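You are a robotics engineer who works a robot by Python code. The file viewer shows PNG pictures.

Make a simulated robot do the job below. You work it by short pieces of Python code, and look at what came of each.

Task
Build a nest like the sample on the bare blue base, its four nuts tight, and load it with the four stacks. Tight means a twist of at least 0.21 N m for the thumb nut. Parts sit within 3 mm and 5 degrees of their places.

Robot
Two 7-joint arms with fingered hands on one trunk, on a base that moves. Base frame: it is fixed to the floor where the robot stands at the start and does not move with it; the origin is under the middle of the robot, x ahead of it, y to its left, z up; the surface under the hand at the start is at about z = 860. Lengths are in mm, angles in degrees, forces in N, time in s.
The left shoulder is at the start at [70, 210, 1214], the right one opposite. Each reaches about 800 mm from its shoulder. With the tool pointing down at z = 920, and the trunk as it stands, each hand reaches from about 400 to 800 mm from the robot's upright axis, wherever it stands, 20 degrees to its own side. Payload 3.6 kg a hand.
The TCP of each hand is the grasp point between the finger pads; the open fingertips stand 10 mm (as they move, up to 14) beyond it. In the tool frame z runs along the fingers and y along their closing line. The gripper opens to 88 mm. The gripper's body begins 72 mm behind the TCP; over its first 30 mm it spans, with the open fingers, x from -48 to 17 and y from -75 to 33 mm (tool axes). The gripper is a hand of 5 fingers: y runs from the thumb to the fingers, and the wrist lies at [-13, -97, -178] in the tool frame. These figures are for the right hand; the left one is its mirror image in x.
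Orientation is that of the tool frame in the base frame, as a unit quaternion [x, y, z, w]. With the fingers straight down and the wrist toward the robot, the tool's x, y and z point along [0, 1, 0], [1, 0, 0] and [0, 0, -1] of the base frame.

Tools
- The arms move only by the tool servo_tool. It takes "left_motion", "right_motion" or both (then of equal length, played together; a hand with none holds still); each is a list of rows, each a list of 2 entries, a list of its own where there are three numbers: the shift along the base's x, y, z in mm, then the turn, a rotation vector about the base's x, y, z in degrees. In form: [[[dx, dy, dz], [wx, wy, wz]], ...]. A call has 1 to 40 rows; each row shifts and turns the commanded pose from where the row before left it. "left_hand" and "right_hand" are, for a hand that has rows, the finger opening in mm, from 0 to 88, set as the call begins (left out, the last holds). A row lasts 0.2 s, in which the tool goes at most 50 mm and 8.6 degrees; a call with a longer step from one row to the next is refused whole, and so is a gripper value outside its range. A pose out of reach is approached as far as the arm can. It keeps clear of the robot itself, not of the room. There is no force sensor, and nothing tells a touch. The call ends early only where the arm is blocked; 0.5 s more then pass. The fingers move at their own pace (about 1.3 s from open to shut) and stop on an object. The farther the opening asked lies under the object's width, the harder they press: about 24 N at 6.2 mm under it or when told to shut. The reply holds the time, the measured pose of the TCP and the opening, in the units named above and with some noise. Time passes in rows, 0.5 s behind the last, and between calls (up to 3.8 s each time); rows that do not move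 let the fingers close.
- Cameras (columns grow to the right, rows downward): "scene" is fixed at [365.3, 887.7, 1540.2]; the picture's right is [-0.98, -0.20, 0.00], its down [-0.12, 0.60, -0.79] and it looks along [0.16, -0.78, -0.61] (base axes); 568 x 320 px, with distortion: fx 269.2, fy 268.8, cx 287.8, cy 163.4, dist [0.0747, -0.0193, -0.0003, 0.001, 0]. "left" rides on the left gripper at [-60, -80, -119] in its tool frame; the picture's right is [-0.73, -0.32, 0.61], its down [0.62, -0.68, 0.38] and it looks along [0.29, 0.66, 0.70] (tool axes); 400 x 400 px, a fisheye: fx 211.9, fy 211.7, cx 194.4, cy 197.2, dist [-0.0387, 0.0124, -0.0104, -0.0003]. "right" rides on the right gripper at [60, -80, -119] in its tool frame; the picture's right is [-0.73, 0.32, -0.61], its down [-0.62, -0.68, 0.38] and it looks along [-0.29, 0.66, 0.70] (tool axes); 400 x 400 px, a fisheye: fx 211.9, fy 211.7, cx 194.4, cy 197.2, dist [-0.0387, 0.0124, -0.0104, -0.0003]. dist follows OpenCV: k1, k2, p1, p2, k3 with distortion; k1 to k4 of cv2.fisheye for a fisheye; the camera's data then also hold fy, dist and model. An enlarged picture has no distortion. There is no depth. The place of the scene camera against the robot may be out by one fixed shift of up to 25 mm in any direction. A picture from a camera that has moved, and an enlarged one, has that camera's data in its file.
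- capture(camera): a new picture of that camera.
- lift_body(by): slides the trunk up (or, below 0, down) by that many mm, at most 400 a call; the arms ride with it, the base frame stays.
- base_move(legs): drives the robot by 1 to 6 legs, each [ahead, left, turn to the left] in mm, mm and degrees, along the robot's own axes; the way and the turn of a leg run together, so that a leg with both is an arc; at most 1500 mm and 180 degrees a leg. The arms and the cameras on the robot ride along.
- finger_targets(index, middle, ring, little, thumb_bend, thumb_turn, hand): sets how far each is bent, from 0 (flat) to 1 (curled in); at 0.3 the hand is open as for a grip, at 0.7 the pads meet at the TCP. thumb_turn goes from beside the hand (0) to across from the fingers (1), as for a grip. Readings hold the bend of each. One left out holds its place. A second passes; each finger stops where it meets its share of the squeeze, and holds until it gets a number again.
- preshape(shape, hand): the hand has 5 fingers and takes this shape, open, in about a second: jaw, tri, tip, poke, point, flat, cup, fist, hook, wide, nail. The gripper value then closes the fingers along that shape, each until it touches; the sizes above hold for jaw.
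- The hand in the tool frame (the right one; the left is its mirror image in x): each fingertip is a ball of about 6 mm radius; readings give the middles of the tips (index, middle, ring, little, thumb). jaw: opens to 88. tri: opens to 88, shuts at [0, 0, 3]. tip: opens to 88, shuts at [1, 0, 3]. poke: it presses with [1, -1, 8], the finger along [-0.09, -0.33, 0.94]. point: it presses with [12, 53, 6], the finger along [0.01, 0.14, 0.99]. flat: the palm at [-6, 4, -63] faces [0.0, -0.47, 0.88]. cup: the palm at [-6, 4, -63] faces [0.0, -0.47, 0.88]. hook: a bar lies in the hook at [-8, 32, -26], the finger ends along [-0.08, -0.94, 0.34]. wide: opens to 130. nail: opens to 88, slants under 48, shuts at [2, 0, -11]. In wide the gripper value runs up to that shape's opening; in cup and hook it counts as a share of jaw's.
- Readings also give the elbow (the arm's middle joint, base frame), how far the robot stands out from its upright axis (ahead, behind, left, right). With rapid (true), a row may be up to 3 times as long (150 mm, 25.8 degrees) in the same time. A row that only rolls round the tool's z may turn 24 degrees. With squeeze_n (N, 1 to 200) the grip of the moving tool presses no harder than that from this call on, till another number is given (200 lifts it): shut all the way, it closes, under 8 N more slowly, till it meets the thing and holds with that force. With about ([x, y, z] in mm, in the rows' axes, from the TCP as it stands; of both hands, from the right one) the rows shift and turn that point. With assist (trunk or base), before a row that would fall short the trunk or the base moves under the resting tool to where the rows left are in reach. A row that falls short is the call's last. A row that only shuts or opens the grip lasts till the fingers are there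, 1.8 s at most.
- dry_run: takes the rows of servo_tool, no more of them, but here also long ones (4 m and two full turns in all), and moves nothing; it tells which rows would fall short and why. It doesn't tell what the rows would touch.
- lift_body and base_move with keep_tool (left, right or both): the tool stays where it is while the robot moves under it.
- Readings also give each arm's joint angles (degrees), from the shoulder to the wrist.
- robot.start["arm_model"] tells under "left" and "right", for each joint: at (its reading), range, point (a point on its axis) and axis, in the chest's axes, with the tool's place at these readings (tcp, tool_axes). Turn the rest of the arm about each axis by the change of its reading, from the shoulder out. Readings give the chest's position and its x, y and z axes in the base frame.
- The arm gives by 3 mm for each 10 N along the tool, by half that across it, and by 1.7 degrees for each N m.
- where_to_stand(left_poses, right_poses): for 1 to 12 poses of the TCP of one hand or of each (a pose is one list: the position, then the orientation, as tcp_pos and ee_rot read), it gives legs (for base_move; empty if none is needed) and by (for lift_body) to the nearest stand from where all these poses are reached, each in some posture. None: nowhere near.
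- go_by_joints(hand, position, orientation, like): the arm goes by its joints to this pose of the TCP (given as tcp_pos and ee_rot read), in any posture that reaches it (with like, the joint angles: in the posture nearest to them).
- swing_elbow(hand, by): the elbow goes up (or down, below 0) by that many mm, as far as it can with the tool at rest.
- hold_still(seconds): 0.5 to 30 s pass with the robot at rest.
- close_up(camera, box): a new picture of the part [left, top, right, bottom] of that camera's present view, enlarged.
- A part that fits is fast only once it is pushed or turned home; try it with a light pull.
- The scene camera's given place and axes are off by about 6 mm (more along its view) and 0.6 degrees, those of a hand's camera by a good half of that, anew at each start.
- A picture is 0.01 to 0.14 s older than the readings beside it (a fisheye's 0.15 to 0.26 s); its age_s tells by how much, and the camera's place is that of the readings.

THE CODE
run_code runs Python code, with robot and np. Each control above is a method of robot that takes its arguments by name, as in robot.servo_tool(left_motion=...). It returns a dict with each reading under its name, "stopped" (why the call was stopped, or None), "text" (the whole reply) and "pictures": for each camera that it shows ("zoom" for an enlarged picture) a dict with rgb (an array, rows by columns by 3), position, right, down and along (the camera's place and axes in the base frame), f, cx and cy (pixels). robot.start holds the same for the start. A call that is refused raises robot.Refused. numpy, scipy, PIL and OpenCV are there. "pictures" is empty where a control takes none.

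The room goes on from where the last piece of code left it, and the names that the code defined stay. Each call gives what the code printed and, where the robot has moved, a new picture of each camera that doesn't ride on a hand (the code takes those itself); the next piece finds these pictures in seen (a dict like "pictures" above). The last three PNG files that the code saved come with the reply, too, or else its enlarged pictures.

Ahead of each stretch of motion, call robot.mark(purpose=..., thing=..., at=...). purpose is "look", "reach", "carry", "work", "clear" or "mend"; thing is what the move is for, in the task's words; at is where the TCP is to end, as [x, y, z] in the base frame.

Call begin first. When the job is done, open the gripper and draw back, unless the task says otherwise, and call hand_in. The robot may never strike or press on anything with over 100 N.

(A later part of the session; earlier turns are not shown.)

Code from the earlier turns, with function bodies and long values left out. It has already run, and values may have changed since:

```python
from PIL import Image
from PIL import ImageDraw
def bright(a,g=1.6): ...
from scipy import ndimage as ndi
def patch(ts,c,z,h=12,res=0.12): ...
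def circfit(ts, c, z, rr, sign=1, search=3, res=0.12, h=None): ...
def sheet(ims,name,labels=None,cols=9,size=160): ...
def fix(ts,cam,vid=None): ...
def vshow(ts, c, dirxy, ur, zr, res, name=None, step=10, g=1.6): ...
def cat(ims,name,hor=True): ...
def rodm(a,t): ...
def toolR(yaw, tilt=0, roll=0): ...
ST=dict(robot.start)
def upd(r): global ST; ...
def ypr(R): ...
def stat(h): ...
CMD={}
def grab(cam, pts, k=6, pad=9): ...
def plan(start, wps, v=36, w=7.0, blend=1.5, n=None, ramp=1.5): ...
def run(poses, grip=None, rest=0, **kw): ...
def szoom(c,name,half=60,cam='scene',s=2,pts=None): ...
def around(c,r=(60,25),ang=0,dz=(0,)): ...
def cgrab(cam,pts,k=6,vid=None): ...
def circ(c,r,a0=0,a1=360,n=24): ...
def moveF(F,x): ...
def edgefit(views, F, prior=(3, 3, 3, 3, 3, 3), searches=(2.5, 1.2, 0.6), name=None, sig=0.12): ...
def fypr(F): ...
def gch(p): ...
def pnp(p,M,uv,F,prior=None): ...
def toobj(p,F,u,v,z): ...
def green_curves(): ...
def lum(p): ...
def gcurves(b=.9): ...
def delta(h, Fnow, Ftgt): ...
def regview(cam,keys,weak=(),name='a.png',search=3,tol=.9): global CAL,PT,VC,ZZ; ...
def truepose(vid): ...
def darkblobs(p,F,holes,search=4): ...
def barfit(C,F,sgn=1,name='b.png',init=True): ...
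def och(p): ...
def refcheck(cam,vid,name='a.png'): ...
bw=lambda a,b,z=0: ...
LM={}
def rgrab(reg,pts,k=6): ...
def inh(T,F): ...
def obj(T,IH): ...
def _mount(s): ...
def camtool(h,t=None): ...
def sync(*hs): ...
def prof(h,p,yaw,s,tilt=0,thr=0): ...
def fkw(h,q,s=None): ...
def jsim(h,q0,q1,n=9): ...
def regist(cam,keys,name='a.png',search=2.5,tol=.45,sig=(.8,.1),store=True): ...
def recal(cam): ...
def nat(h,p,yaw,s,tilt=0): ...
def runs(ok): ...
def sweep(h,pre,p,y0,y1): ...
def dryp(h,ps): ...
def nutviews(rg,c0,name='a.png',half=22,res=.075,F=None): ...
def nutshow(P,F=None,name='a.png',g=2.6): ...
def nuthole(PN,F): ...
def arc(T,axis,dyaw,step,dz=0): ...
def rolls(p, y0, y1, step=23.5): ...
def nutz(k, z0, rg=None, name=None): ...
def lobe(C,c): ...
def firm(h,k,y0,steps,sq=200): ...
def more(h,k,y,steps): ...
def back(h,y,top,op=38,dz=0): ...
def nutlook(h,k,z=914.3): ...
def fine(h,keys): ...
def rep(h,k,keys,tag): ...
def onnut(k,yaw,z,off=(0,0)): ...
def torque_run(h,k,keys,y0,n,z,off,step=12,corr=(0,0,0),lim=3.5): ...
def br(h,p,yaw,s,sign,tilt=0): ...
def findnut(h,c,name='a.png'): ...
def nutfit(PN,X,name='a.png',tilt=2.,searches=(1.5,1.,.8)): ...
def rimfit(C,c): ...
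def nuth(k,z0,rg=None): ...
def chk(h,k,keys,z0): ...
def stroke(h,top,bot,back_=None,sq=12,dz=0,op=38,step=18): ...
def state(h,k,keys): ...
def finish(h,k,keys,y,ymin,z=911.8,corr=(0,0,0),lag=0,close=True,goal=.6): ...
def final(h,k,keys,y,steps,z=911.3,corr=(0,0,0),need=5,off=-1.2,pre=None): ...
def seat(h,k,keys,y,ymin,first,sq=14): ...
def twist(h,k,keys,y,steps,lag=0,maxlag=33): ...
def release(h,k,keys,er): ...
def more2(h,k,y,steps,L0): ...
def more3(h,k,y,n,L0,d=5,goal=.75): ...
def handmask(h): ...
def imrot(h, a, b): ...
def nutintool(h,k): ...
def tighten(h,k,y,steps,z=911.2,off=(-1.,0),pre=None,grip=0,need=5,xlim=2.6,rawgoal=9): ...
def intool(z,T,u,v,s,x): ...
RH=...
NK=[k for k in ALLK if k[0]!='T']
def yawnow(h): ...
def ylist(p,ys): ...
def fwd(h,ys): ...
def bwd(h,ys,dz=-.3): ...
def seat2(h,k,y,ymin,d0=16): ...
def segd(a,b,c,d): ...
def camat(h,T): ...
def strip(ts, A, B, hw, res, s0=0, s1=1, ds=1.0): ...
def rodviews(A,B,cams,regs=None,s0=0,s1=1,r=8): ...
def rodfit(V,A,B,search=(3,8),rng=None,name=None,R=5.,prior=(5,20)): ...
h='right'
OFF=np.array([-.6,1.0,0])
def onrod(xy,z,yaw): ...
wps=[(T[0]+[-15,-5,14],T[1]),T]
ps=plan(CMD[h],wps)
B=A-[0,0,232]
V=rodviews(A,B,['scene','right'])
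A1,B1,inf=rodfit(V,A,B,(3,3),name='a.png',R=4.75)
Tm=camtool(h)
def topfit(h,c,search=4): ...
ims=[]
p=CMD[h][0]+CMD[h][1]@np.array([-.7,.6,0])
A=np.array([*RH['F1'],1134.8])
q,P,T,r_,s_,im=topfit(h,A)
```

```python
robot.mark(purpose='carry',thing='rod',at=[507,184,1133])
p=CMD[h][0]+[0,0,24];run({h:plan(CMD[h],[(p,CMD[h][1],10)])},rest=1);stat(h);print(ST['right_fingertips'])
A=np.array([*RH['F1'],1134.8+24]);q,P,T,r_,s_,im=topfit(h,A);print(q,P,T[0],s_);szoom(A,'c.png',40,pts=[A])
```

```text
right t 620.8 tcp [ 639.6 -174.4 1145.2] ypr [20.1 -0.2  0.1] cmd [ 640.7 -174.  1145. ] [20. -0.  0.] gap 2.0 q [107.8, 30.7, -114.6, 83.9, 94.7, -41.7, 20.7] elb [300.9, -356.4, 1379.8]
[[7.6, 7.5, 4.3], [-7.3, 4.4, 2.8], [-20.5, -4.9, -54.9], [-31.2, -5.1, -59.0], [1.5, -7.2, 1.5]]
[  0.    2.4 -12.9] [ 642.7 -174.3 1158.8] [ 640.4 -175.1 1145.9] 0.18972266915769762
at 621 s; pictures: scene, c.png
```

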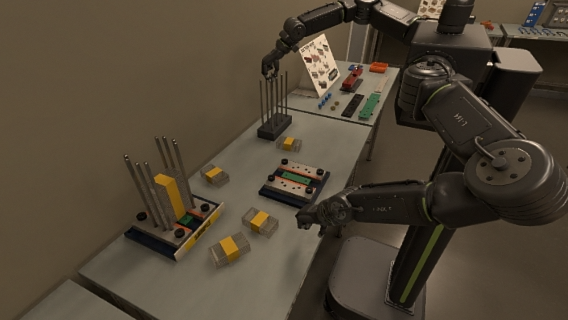

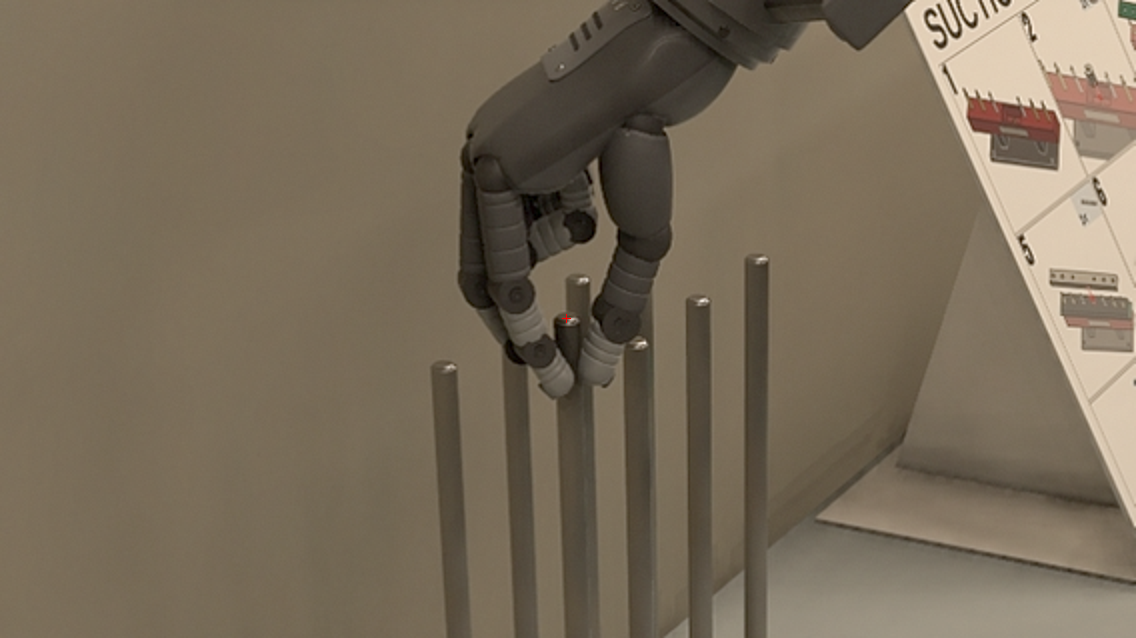

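```python
def gripview(h):
    Tm=camtool(h);c=Tm[0]+Tm[1]@np.array([0,1,-5.]);return szoom(c,'tmp.png',24,h)
a=gripview(h);upd(robot.hold_still(seconds=6));b=gripview(h);print(ST['right_fingertips'],ST['right_finger_gap'])
ia,ib=[Image.fromarray(bright(x['rgb'],1.8)) for x in(a,b)];df=Image.fromarray(np.clip(128+3*(a['rgb'].astype(int)-b['rgb']),0,255).astype(np.uint8));cat([ia,ib,df],'a.png')
q,P,T,r_,s_,im=topfit(h,A);print(q,P,T[0],s_)
```

```text
[[7.6, 7.5, 4.3], [-7.3, 4.4, 2.8], [-21.1, -4.0, -54.6], [-31.2, -3.7, -59.1], [1.5, -7.2, 1.5]] 2.0
[ -0.    2.4 -12.9] [ 642.8 -174.2 1158.8] [ 640.4 -175.  1145.9] 0.18947927458432412
at 627 s; pictures: scene, tmp.png, a.png
```

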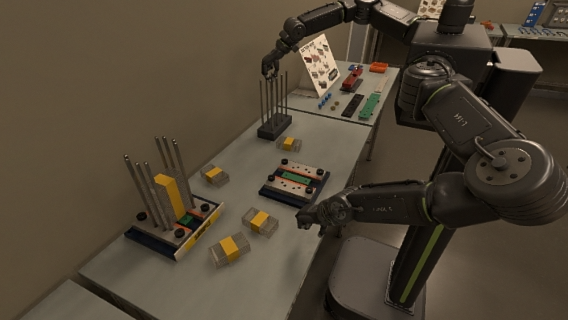

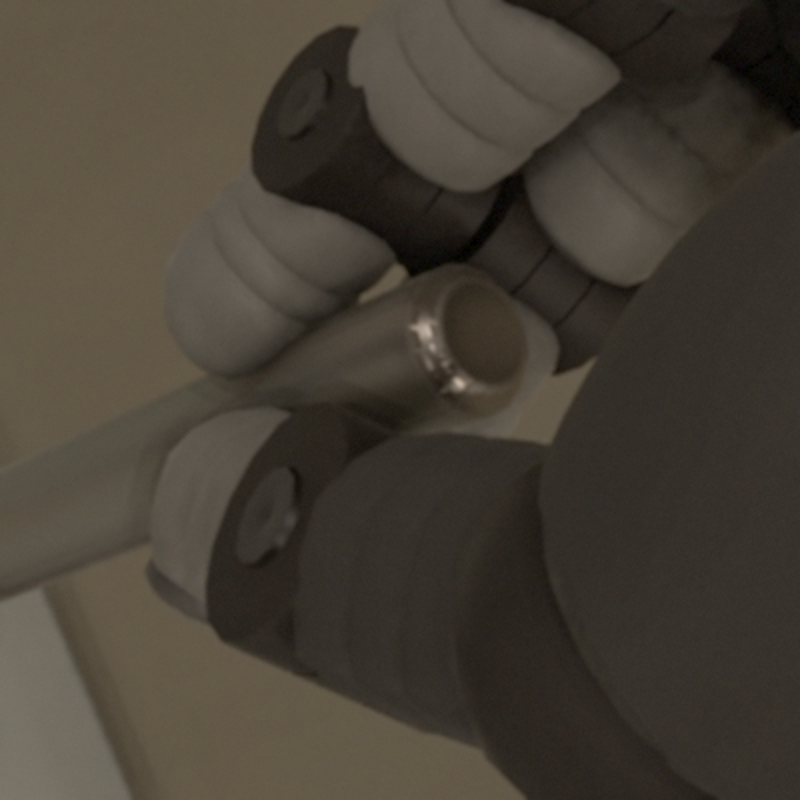

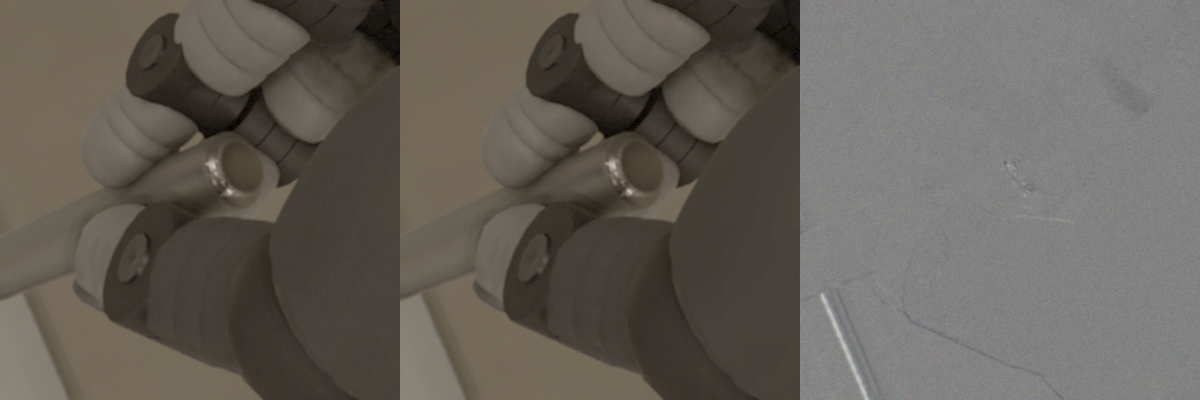

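```python
p=CMD[h][0]+[0,0,38];run({h:plan(CMD[h],[(p,CMD[h][1],12)])},rest=2);stat(h);print(ST['right_fingertips'])
A=np.array([*RH['F1'],1134.8+62]);B=A-[0,0,270];V=rodviews(A,B,['scene','right'],r=14);A1,B1,inf=rodfit(V,A,B,(3,14),name='a.png',R=4.75,rng={'scene':(.14,.98),'right':(.2,.98)});print(A1,B1,inf)
szoom(B,'b.png',40,pts=[B,B1]);szoom(B,'c.png',40,'right',pts=[B,B1])
```

```text
right t 628.2 tcp [ 640.8 -174.5 1182.8] ypr [20.1 -0.2  0.1] cmd [ 640.7 -174.  1183. ] [20. -0.  0.] gap 1.9 q [111.2, 30.5, -113.0, 82.7, 98.9, -45.4, 18.2] elb [291.7, -353.4, 1398.0]
[[7.6, 7.5, 4.3], [-7.3, 4.4, 2.8], [-21.1, -4.0, -54.6], [-31.2, -3.7, -59.1], [1.5, -7.2, 1.5]]
[ 642.1 -171.  1196.8] [ 630.9 -174.4  926.8] [('scene', np.float64(1.8), np.float64(-9.9), 3.0, -0.0), ('right', np.float64(3.0), np.float64(-3.7), 2.7, -0.0)]
at 628 s; pictures: scene, a.png, b.png, c.png
```

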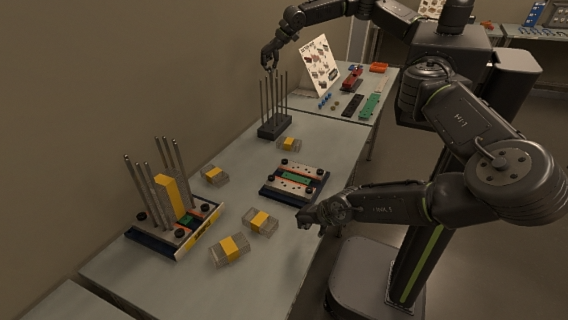

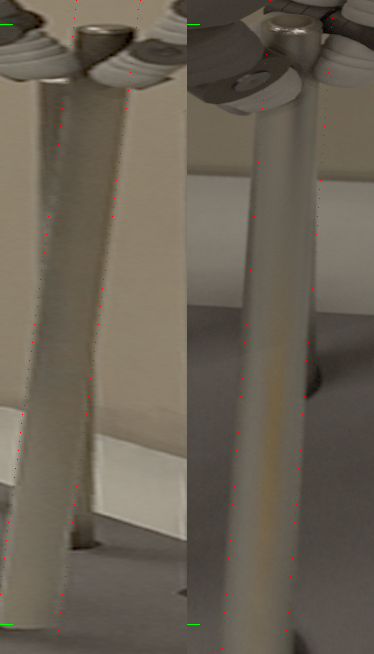

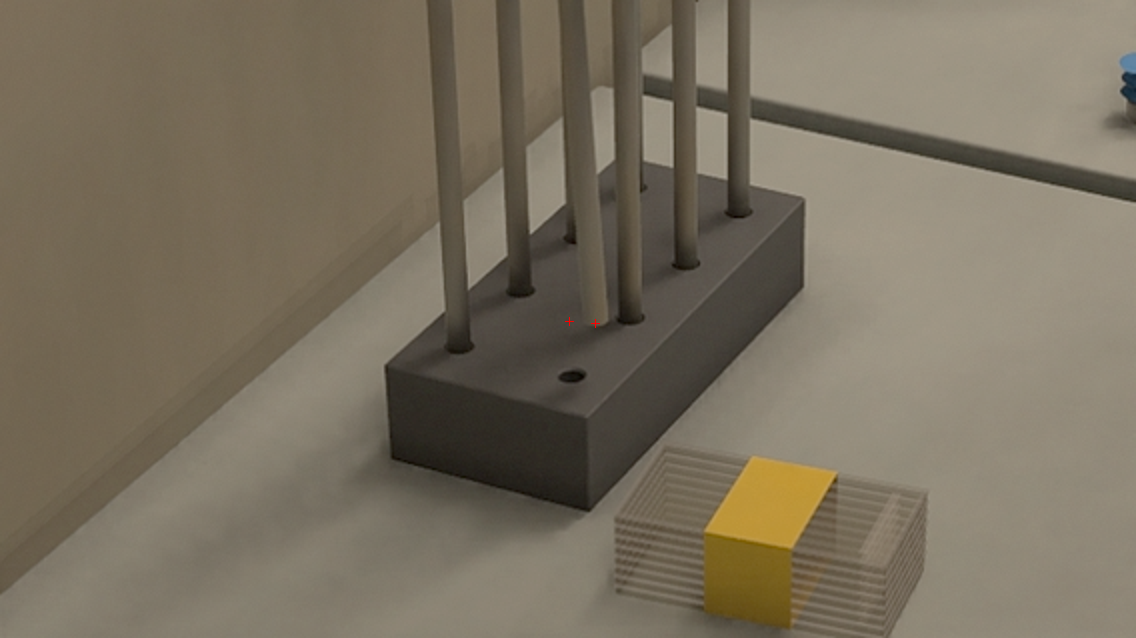

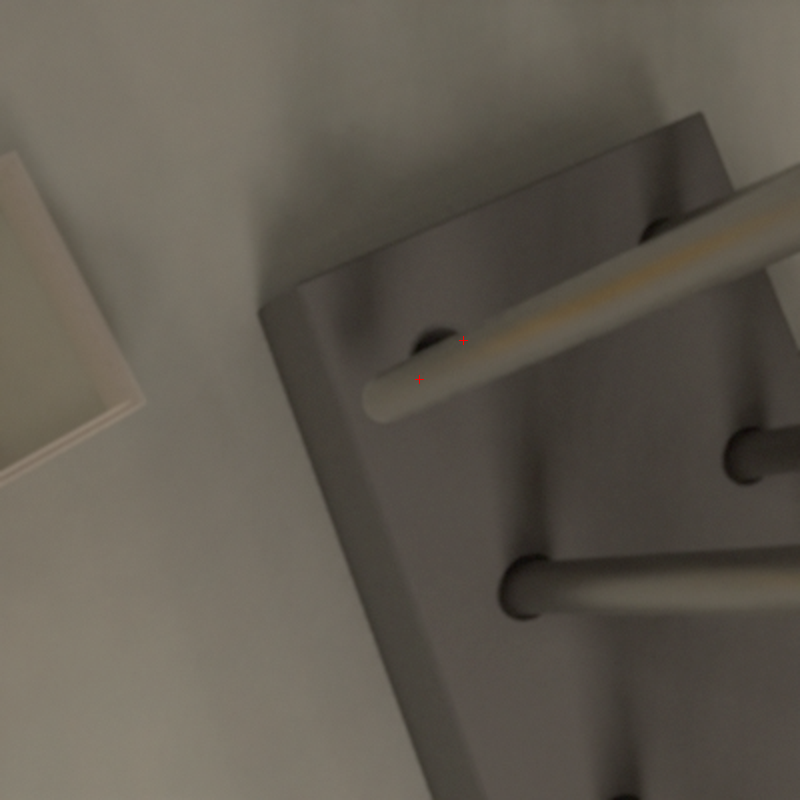

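```python
def tipview(h,B,hw=22):
    raw,_=grab(h,around(B,(hw*.6,hw*.6)));return fix(raw,h),camtool(h,raw[0])
def tipfit(C,A,B,search=14,R=4.75,res=.12):
    # lower end of the rod seen from above: half circle plus two side lines, fitted in the plane z=B[2]
    hh=search+22;a=np.log(patch(C,B,B[2],hh,res)+8);g=ndi.gaussian_filter(a,(2,2,0));gy,gx=np.gradient(g,axis=(0,1));o=C[0]['position']
    def model(x,y):
        P=np.array([B[0]+x,B[1]+y,B[2]]);Q_=P+.1*(A-P);d=Q_-o;Q_=o+d*(B[2]-o[2])/d[2];u=(Q_-P)[:2];u/=np.linalg.norm(u);n=np.array([-u[1],u[0]]);return P,u,n
    th=np.radians(np.arange(-90,91,9.));ls=np.arange(1,12,1.)
    def pts(x,y):
        P,u,n=model(x,y);N=np.vstack([-np.cos(th)[:,None]*u+np.sin(th)[:,None]*n,np.tile(n,(len(ls),1)),np.tile(-n,(len(ls),1))])
        X=P[:2]+R*N+np.r_[np.zeros(len(th)),ls,ls][:,None]*u;return X,N
    def sc(x,y):
        X,N=pts(x,y);co=[(B[0]+hh-X[:,0])/res,(B[1]+hh-X[:,1])/res]
        v=np.linalg.norm([ndi.map_coordinates(gy[...,k],co,order=1)*N[:,0]+ndi.map_coordinates(gx[...,k],co,order=1)*N[:,1] for k in range(3)],axis=0);v=np.sqrt(np.minimum(v,.06))
        k=len(th);return (v[:k].mean()*v[k:k+len(ls)].mean()**.5*v[k+len(ls):].mean()**.5)
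    b=max((sc(x,y),x,y) for x in np.arange(-search,search+.1,.6) for y in np.arange(-search,search+.1,.6))
    b=max((sc(b[1]+x,b[2]+y),b[1]+x,b[2]+y) for x in np.arange(-.6,.61,.1) for y in np.arange(-.6,.61,.1))
    im=Image.fromarray(bright(np.exp(a)-8,1.9));d=ImageDraw.Draw(im)
    for X in pts(b[1],b[2])[0]:
        u,v=(B[1]+hh-X[1])/res,(B[0]+hh-X[0])/res;d.ellipse([u-1,v-1,u+1,v+1],fill=(255,0,0))
    return model(b[1],b[2])[0],b[0],im
Tm=camtool(h);A=Tm[0]+Tm[1]@np.array([0,1.3,-14]);B=A+[-10,0,-268.5];C,Tm=tipview(h,B);P,s_,im=tipfit(C,A,B);im.save('a.png');tipT=Tm[1].T@(P-Tm[0]);print(P,s_,tipT)
```

```text
[ 625.3 -173.   927.6] 0.03792487867824375 [  5.9 -13.5 254.6]
at 628 s; pictures: a.png
```

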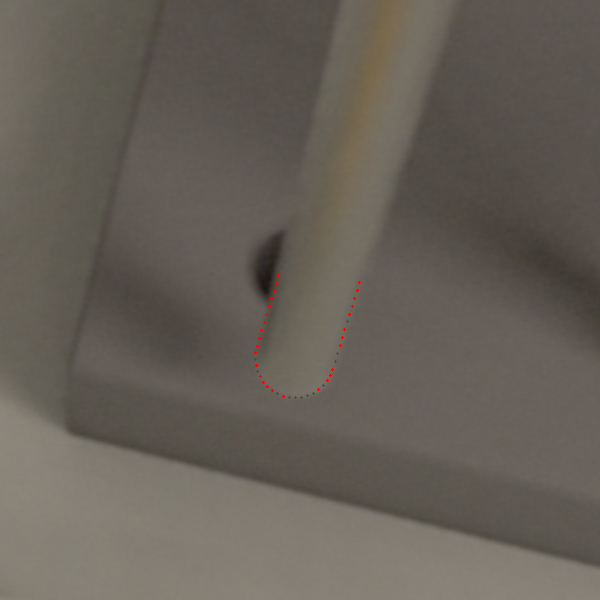

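```python
for i in range(2):
    Tm=camtool(h);A=Tm[0]+Tm[1]@np.array([0,1.3,-14]);B=A+[-12,0,-268.5];C,Tm=tipview(h,B);P,s_,im=tipfit(C,A,B);print(P,s_,Tm[1].T@(P-Tm[0]),Tm[0],ypr(Tm[1]))
    V=rodviews(A,P,['scene'],r=14);print(rodfit(V,A,P,(4,14),name='a%d.png'%i,R=4.75,rng={'scene':(.14,.98)}))
    Ph,r_,s_,im2=circfit(cgrab(h,around([*RH['F2'],902.8],(10,10))),np.array([*RH['F1'],902.8]),902.8,(5.4,6.2),search=5);print('hole',Ph,r_,robot.capture(camera='scene')['time'] if 'time' in robot.capture(camera='scene') else '')
    cat([im,im2],'b.png')
    if i==0: upd(robot.hold_still(seconds=.6))
```

```text
[ 625.4 -172.9  927.6] 0.03635609494480096 [  6.  -13.3 254.6] [ 641.  -174.  1182.1] [20.2 -0.2  0.1]
(array([ 642.9, -173.4, 1196.1]), array([ 630. , -171.6,  927.6]), [('scene', np.float64(0.6), np.float64(4.8), 2.3, 0.0)])
hole [ 642.1 -174.8  902.8] 5.4 
[ 631.5 -174.9  927.7] 0.03099490254606505 [  1.8  -8.4 254.5] [ 641.  -174.  1182.2] [20.2 -0.2  0.1]
(array([ 643.1, -173.3, 1196.2]), array([ 628.8, -175.7,  927.7]), [('scene', np.float64(0.8), np.float64(-2.8), 2.9, -0.0)])
hole [ 641.2 -174.6  902.8] 5.4
at 629 s; pictures: scene, a0.png, a1.png, b.png
```

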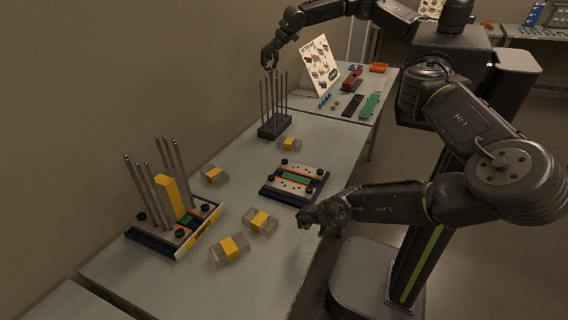

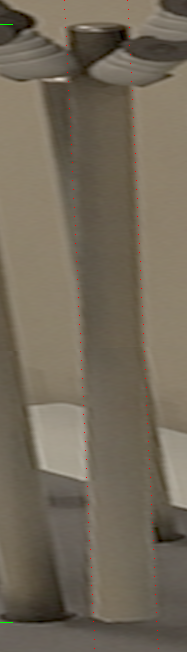

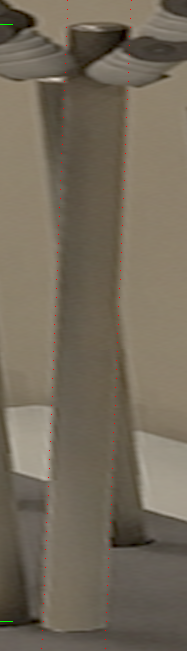

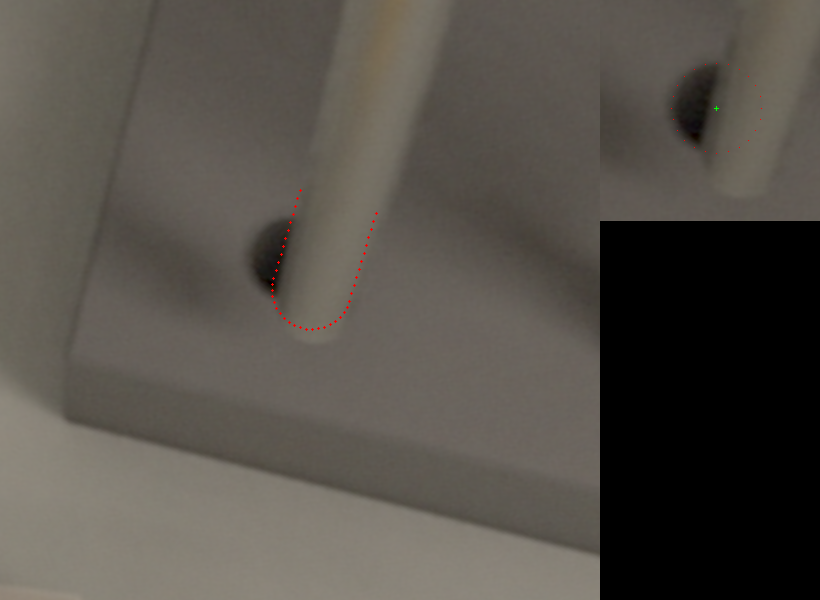

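```python
def upright(yaw,d):
    R=toolR(yaw);v=R@(d/np.linalg.norm(d));ax=np.cross(v,[0,0,-1.]);n=np.linalg.norm(ax)
    return (rodm(ax/n,np.arcsin(n)) if n>1e-6 else np.eye(3))@R
GP=np.array([0,1.3,3.])
def hover(k,yaw,d,ztip):
    R=upright(yaw,d);g=np.array([*LM[k][0][:2],ztip+252.8]);return (g-R@GP,R)
dT=np.array([2.,-12.,252.])
T=hover('L2',40,dT,908);wps=[(np.array([*(T[0][:2]+[8,-22]),1183]),T[1]),T]
ps=plan(CMD[h],wps,v=36,blend=4);print(len(ps),dryp(h,ps),T[0],ypr(T[1]))
robot.mark(purpose='carry',thing='rod',at=[float(x) for x in T[0]-[0,0,31]])
run({h:ps},rest=5);stat(h);print(ST['right_fingertips'])
def rodat(h,k,name='a.png',search=(3,10),keys=None,B0=None):
    keys=keys or NK;regs={c:fine(c,keys) for c in('right','left')};Tm=regs[h]['tool'];A=Tm[0]+Tm[1]@np.array([0,1.3,-14]);B=np.array([*(A[:2] if B0 is None else B0[:2]),A[2]-270])
    print('tool',Tm[0],'cmd',CMD[h][0],'n',[regs[c]['n'] for c in regs],'left shift',regs['left']['t'])
    V=rodviews(A,B,['scene','right','left'],regs,r=10);A1,B1,inf=rodfit(V,A,B,search,name=name,R=4.75,rng={'scene':(.14,.98),'right':(.25,.98),'left':(.55,.98)})
    print('top',A1,'tip',B1,'tip-hole',(B1-LM[k][0])[:2],[(c,float(a),float(b),q,e) for c,a,b,q,e in inf]);return A1,B1,Tm
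A1,B1,Tm=rodat(h,'L2');szoom(B1,'b.png',40,pts=[B1]);szoom(B1,'c.png',40,'right',pts=[B1])
```

```text
15 every row is in reach [ 506.2  183.  1163.7] [40.   2.7 -0.5]
right t 632.9 tcp [ 506.6  183.1 1163.6] ypr [39.9  2.5  0. ] cmd [ 506.2  183.  1163.7] [40.   2.7 -0.5] gap 1.9 q [107.4, -5.7, -100.1, 94.3, 73.1, -51.3, 58.2] elb [364.8, -175.6, 1392.7]
[[7.6, 7.5, 4.3], [-7.3, 4.4, 2.8], [-21.1, -4.0, -54.6], [-31.2, -3.7, -59.1], [1.5, -7.2, 1.5]]
tool [ 504.4  183.9 1163.1] cmd [ 506.2  183.  1163.7] n [13, 13] left shift [-0.5 -1.1 -0.1]
top [ 506.2  185.9 1177.1] tip [497.4 183.2 907.1] tip-hole [-9.9 -0.7] [('scene', 1.6, -6.4, 2.4, 1.19), ('right', 1.4, 0.1, 3.1, 0.72), ('left', 2.6, -6.4, 3.4, -0.69)]
at 633 s; pictures: scene, a.png, b.png, c.png
```

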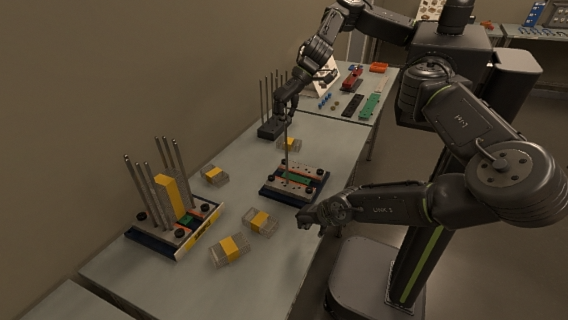

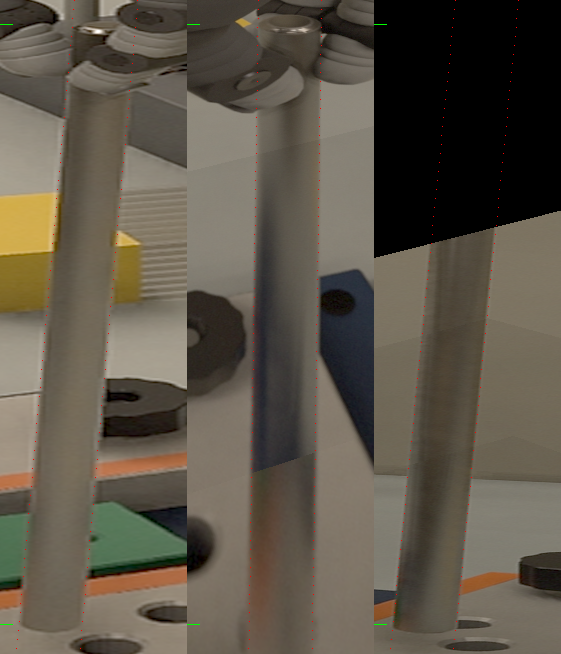

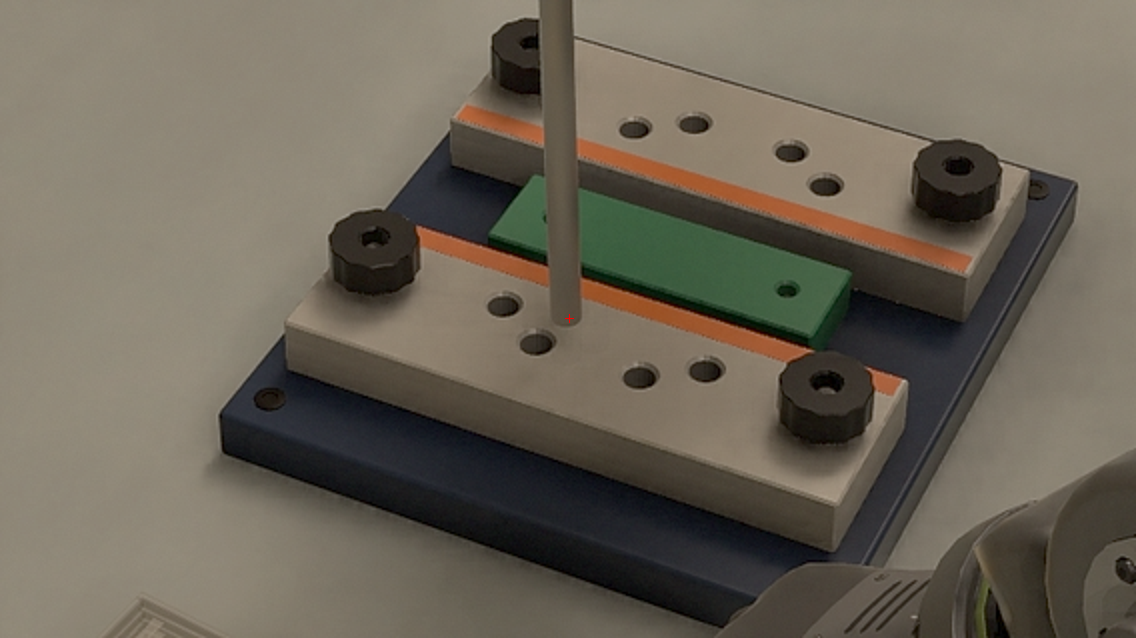

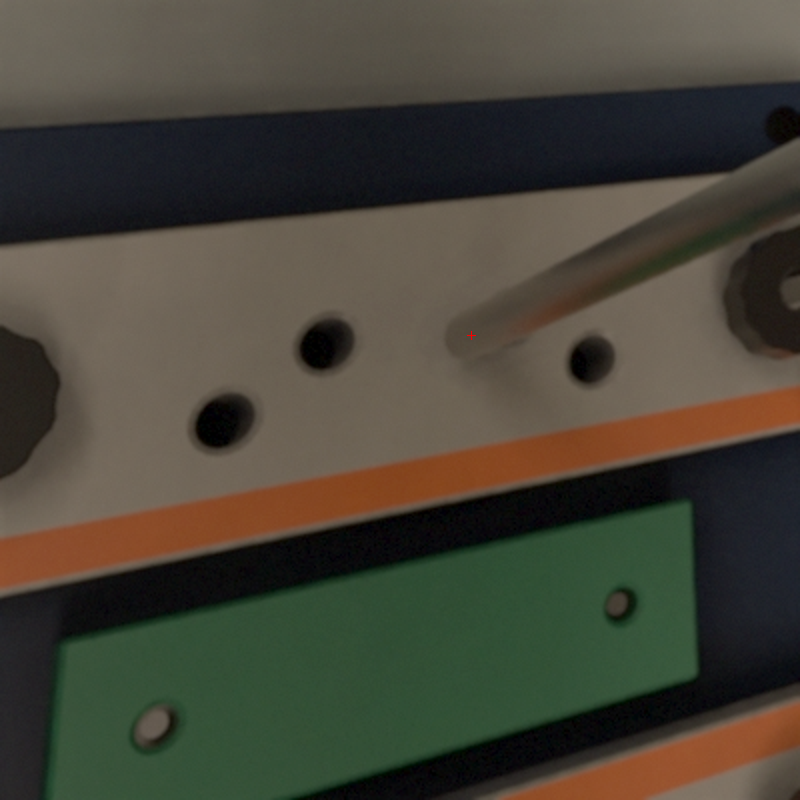

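```python
p=CMD[h][0]+[9.5,.7,-4];run({h:plan(CMD[h],[(p,CMD[h][1],10)],blend=4)},rest=4)
A1,B1,Tm=rodat(h,'L2',B0=LM['L2'][0],search=(14,6));szoom(B1,'b.png',20,pts=[B1,LM['L2'][0]]);szoom(B1,'c.png',25,'left',pts=[B1,LM['L2'][0]])
```

```text
tool [ 514.7  184.4 1159.2] cmd [ 515.7  183.7 1159.7] n [14, 13] left shift [-0.7 -1.1 -0. ]
top [ 516.6  186.5 1173.2] tip [507.  184.8 903.2] tip-hole [-0.3  0.9] [('scene', 1.6, -0.5, 2.4, -0.44), ('right', 1.6, 0.7, 2.6, -0.25), ('left', 2.6, 0.7, 2.7, 0.16)]
at 634 s; pictures: scene, a.png, b.png, c.png
```

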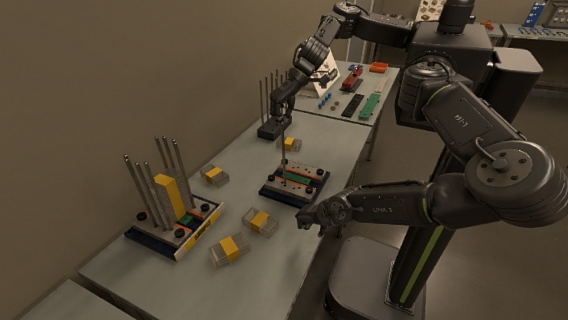

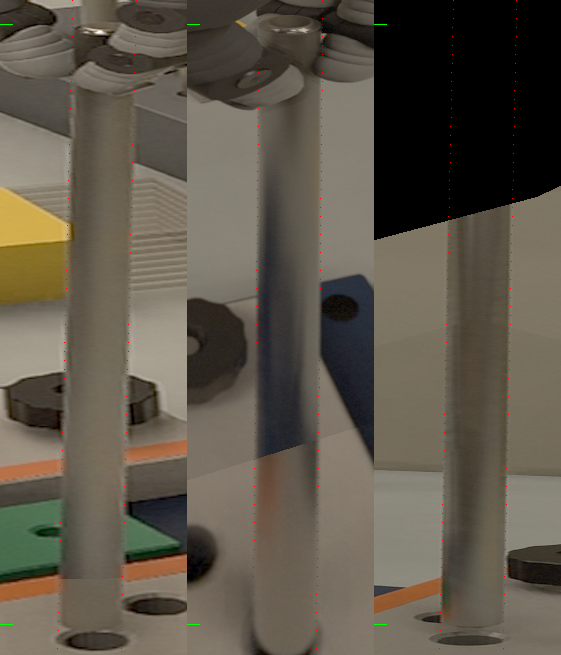

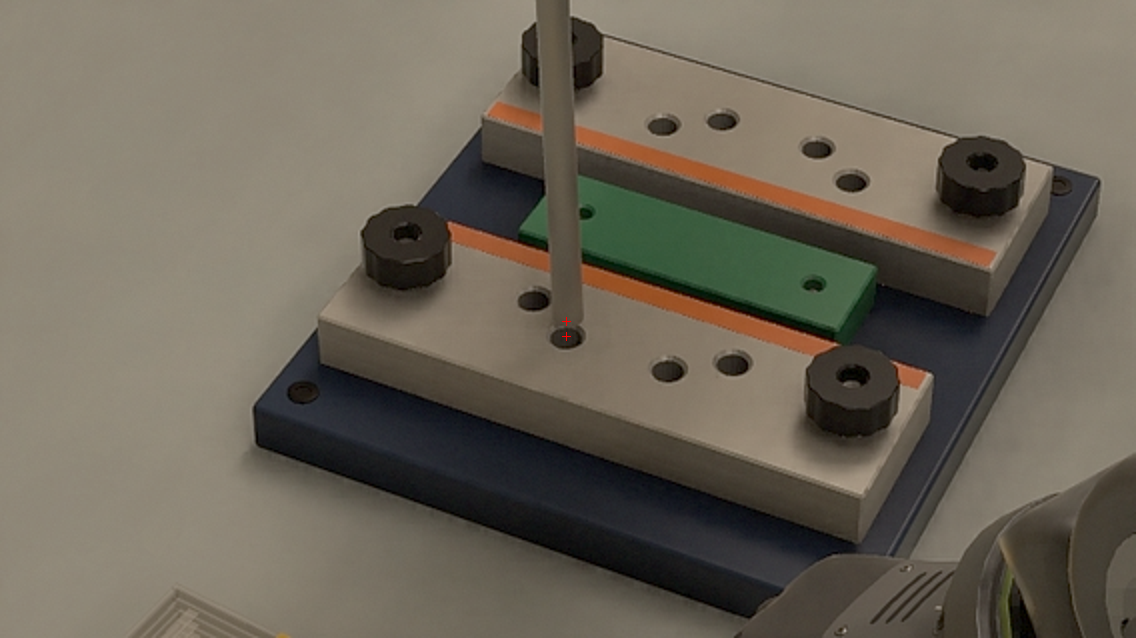

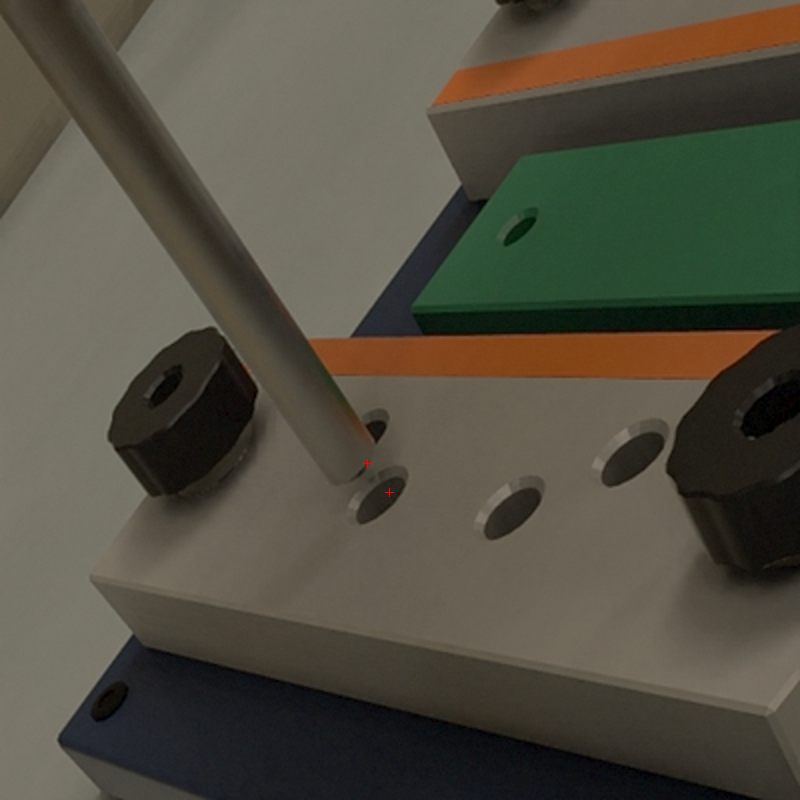

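```python
p0=CMD[h][0];R=CMD[h][1];e=(LM['L2'][0]-B1)*[1,1,0];g=(LM['L2'][0]-(A1+(B1-A1)*17/270))*[1,1,0]
wps=[(p0+e+[0,0,-4],R,5),(p0+e+[0,0,-11],R,5),(p0+g+[0,0,-20],R,6)]
run({h:plan(CMD[h],wps,blend=1)},rest=1);stat(h)
A1,B1,Tm=rodat(h,'L2',B0=LM['L2'][0],search=(4,4));szoom(LM['L2'][0],'b.png',20);szoom(A1,'c.png',25,pts=[A1])
```

```text
right t 636.0 tcp [ 506.4  182.  1138.4] ypr [39.8  2.6  0.1] cmd [ 507.   181.1 1139.7] [40.   2.7 -0.5] gap 1.6 q [94.5, -4.4, -92.7, 94.6, 62.8, -60.2, 54.6] elb [377.9, -183.3, 1327.2]
tool [ 506.9  182.3 1139.8] cmd [ 507.   181.1 1139.7] n [12, 13] left shift [-0.4 -1.2 -0. ]
top [ 508.3  185.8 1153.8] tip [507.5 183.7 883.8] tip-hole [ 0.2 -0.2] [('scene', 1.2, 0.3, 2.1, 0.11), ('right', 2.8, -0.1, 2.2, 0.09), ('left', 3.8, -0.2, 2.7, -0.22)]
at 636 s; pictures: scene, a.png, b.png, c.png
```

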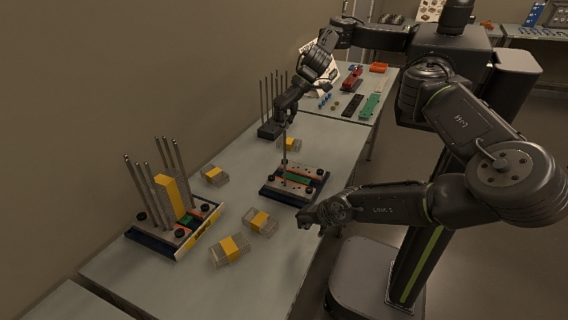

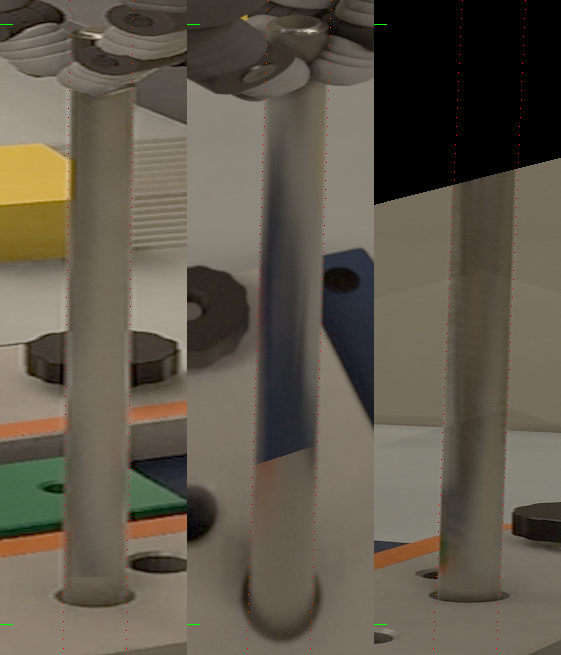

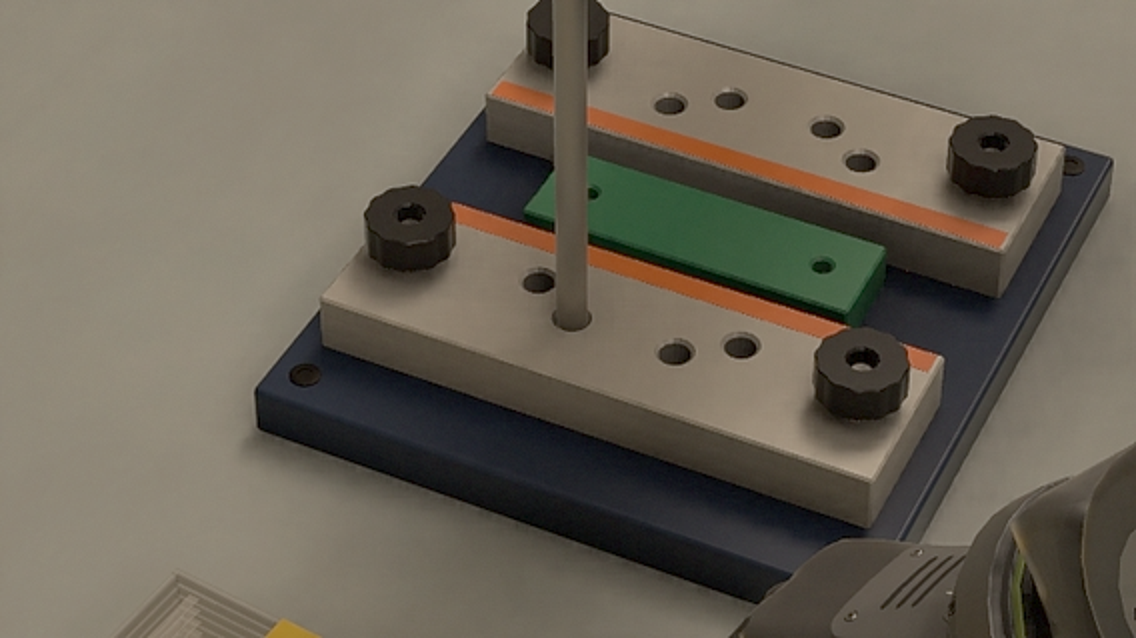

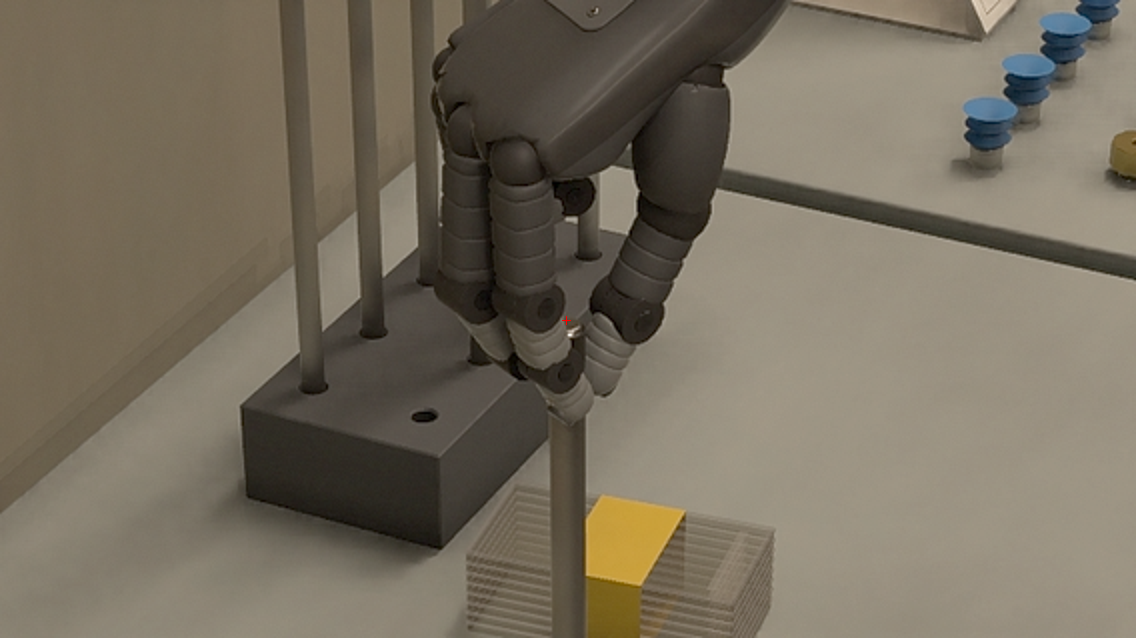

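```python
p0=CMD[h][0];run({h:[(p0+[-.3,-.7,-3.5],R),(p0+[-.5,-1,-7],R)]},rest=1);stat(h)
def ztop(xy,z0,cam='scene',name=None):
    c=np.array([xy[0],xy[1],z0]);C=cgrab(cam,around(c,(8,8),0,(0,-12)));o=C[0]['position'];return vshow(C,c,np.cross(c-o,[0,0,1]),(-14,14),(z0-18,z0+12),.08,name,step=5,g=1.8)
i1=ztop(LM['L2'][0],1147)
robot.mark(purpose='clear',thing='rod',at=[float(x) for x in CMD[h][0]+[0,0,34]])
run({h:[CMD[h]]*2},{h:20},rest=0);print(ST['right_finger_gap'])
p=CMD[h][0]+[0,0,34];run({h:plan(CMD[h],[(p,toolR(40),16)])},rest=0);stat(h)
i2=ztop(LM['L2'][0],1147);cat([i1,i2],'a.png')
A=np.array([*LM['L2'][0][:2],1147.]);B=A-[0,0,250];regs={c:fine(c,NK) for c in('right','left')};V=rodviews(A,B,['scene','right','left'],regs);print(rodfit(V,A,B,(5,2),name='b.png',R=4.75,rng={'left':(.55,.98)}))
```

```text
right t 636.7 tcp [ 506.4  181.2 1133.4] ypr [39.8  2.6  0.1] cmd [ 506.5  180.1 1132.7] [40.   2.7 -0.5] gap 1.5 q [93.9, -4.2, -93.2, 95.0, 61.9, -59.9, 55.0] elb [378.1, -184.7, 1326.8]
22.1
right t 639.1 tcp [ 505.8  180.1 1167.4] ypr [39.8  0.1  0.4] cmd [ 506.5  180.1 1166.7] [40. -0.  0.] gap 22.5 q [96.8, -5.0, -89.4, 92.4, 69.1, -63.6, 50.6] elb [376.3, -181.9, 1342.8]
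(array([ 507.3,  184.8, 1147. ]), array([507.4, 184.2, 897. ]), [('scene', np.float64(0.0), np.float64(0.3), 2.1, 0.1), ('right', np.float64(0.8), np.float64(0.4), 2.1, 0.06), ('left', np.float64(1.2), np.float64(0.2), 2.2, -0.15)])
at 639 s; pictures: scene, a.png, b.png
```

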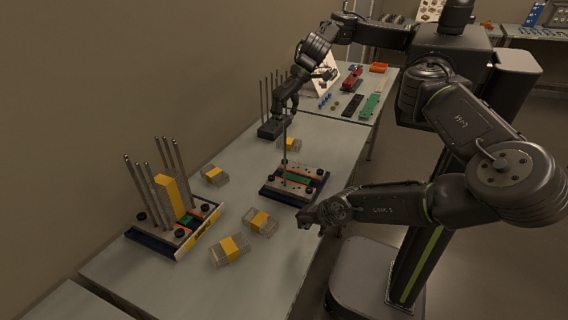

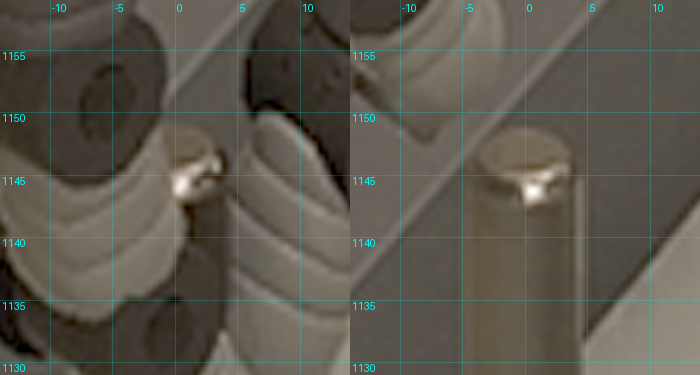

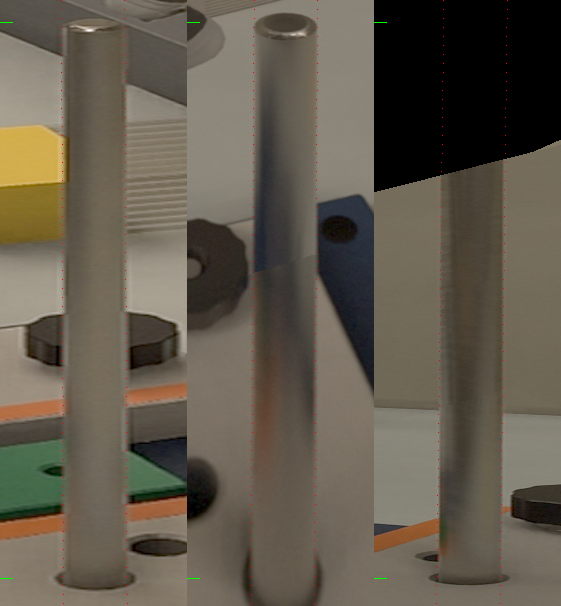

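```python
for i in range(4):
    for r_,b_ in(('F',(641,-173.8)),('B',(689.4,-185.7))): RH['%s%d'%(r_,i+1)]=(b_[0]-12.3*i,b_[1]-48.46*i)
def sstep(t): t=np.clip(t,0,1);return t*t*(3-2*t)
def trap(N,na):
    v=np.minimum(1,np.minimum(np.arange(N)+.5,N-.5-np.arange(N))/na);return np.cumsum(v)/v.sum()
def reachrod(kh,yaw,pre=None):
    h='right';T=onrod(RH[kh],1150,yaw);p0=CMD[h][0];d=(T[0]-p0)*[1,1,0];u=d/np.linalg.norm(d)
    wps=(pre or [])+[(np.array([*(T[0]-25*u)[:2],1168]),T[1]),(T[0],T[1],22)];ps=plan(CMD[h],wps,v=44,blend=2);t=dryp(h,ps+[onrod(RH[kh],1121,yaw)]);assert 'every' in t,t
    robot.mark(purpose='reach',thing='rod',at=[float(RH[kh][0]),float(RH[kh][1]),1121])
    run({h:ps},{h:26},rest=2);q,P,Tm,r_,s_,im=topfit(h,np.array([*RH[kh],1134.8]),5);print('hover',q,'score %.2f'%s_,Tm[0]-CMD[h][0],ypr(Tm[1]));return q,s_,im,Tm
def griprod(kh,q,Tm):
    h='right';c=.85*(q-[-.5,1,0])*[1,1,0];p=CMD[h][0]+CMD[h][1]@c;p[2]=1121-.5*(Tm[0][2]-CMD[h][0][2])
    run({h:plan(CMD[h],[(p,CMD[h][1],15)])},rest=0);run({h:[CMD[h]]},{h:0},squeeze_n=8)
    q,P,Tm,r_,s_,im=topfit(h,np.array([*RH[kh],1134.8]));print('gripped',q,'score %.2f'%s_,'gap',ST['right_finger_gap'],[ST['right_fingertips'][i] for i in(0,1,4)])
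    z=gripview(h);return q,[im,Image.fromarray(bright(z['rgb'],1.8))]
HANG=np.array([2.5,-10.5,0])
def carryrod(k,yaw,via,ztcp=1162):
    h='right';p0,R0=CMD[h];R=toolR(yaw);pe=np.array([*LM[k][0][:2],ztcp])-R@HANG;y0=ypr(R0)[0]
    P=[p0[:2],pe[:2]+55*np.array([np.cos(np.radians(via)),np.sin(np.radians(via))]),pe[:2]]
    t=np.linspace(0,1,200)[:,None];c1=P[0]+.5*(P[1]-P[0]);cv=(1-t)**3*P[0]+3*(1-t)**2*t*c1+3*(1-t)*t**2*(pe[:2]+2*(P[1]-pe[:2]))+t**3*P[2];L=np.r_[0,np.cumsum(np.linalg.norm(np.diff(cv,axis=0),axis=1))]
    N=int(np.ceil(max(L[-1]/38,abs(yaw-y0)/6.5)))+4;f=np.r_[np.zeros(4),trap(N,4)];n=len(f);ps=[]
    for i in range(n):
        z=p0[2]+(1184-p0[2])*sstep((i+1)/6)+(ztcp-1184)*sstep((i+1-(n-4))/4);ps.append((np.array([np.interp(f[i]*L[-1],L,cv[:,0]),np.interp(f[i]*L[-1],L,cv[:,1]),z]),toolR(y0+(yaw-y0)*f[i])))
    t=dryp(h,ps+[(pe-[0,0,32],R)]);assert 'every' in t,t
    robot.mark(purpose='carry',thing='rod',at=[float(LM[k][0][0]),float(LM[k][0][1]),1133])
    run({h:ps},rest=5);stat(h);return ps
FREE=lambda:[k for k in NK if k not in DONE]
DONE=['L2']
q,s_,im,Tm=reachrod('B1',15);im.save('a.png')
```

```text
hover [-2.5  1.4 14.2] score 0.22 [-0.6  1.  -0.9] [15.1 -0.2  0.2]
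at 642 s; pictures: scene, a.png
```

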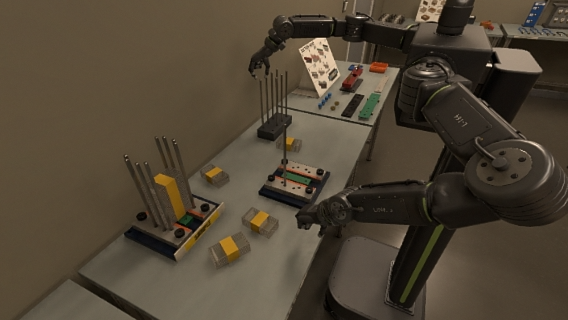

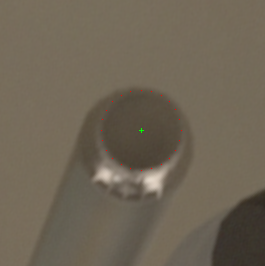

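```python
q,ims=griprod('B1',q,Tm);sheet(ims,'a.png',size=400)
```

```text
gripped [  0.5  -0.8 -14.2] score 0.24 gap 4.8 [[7.9, 5.8, 2.7], [-6.6, 5.4, 1.8], [-0.1, -7.8, 0.6]]
at 645 s; pictures: scene, tmp.png, a.png
```

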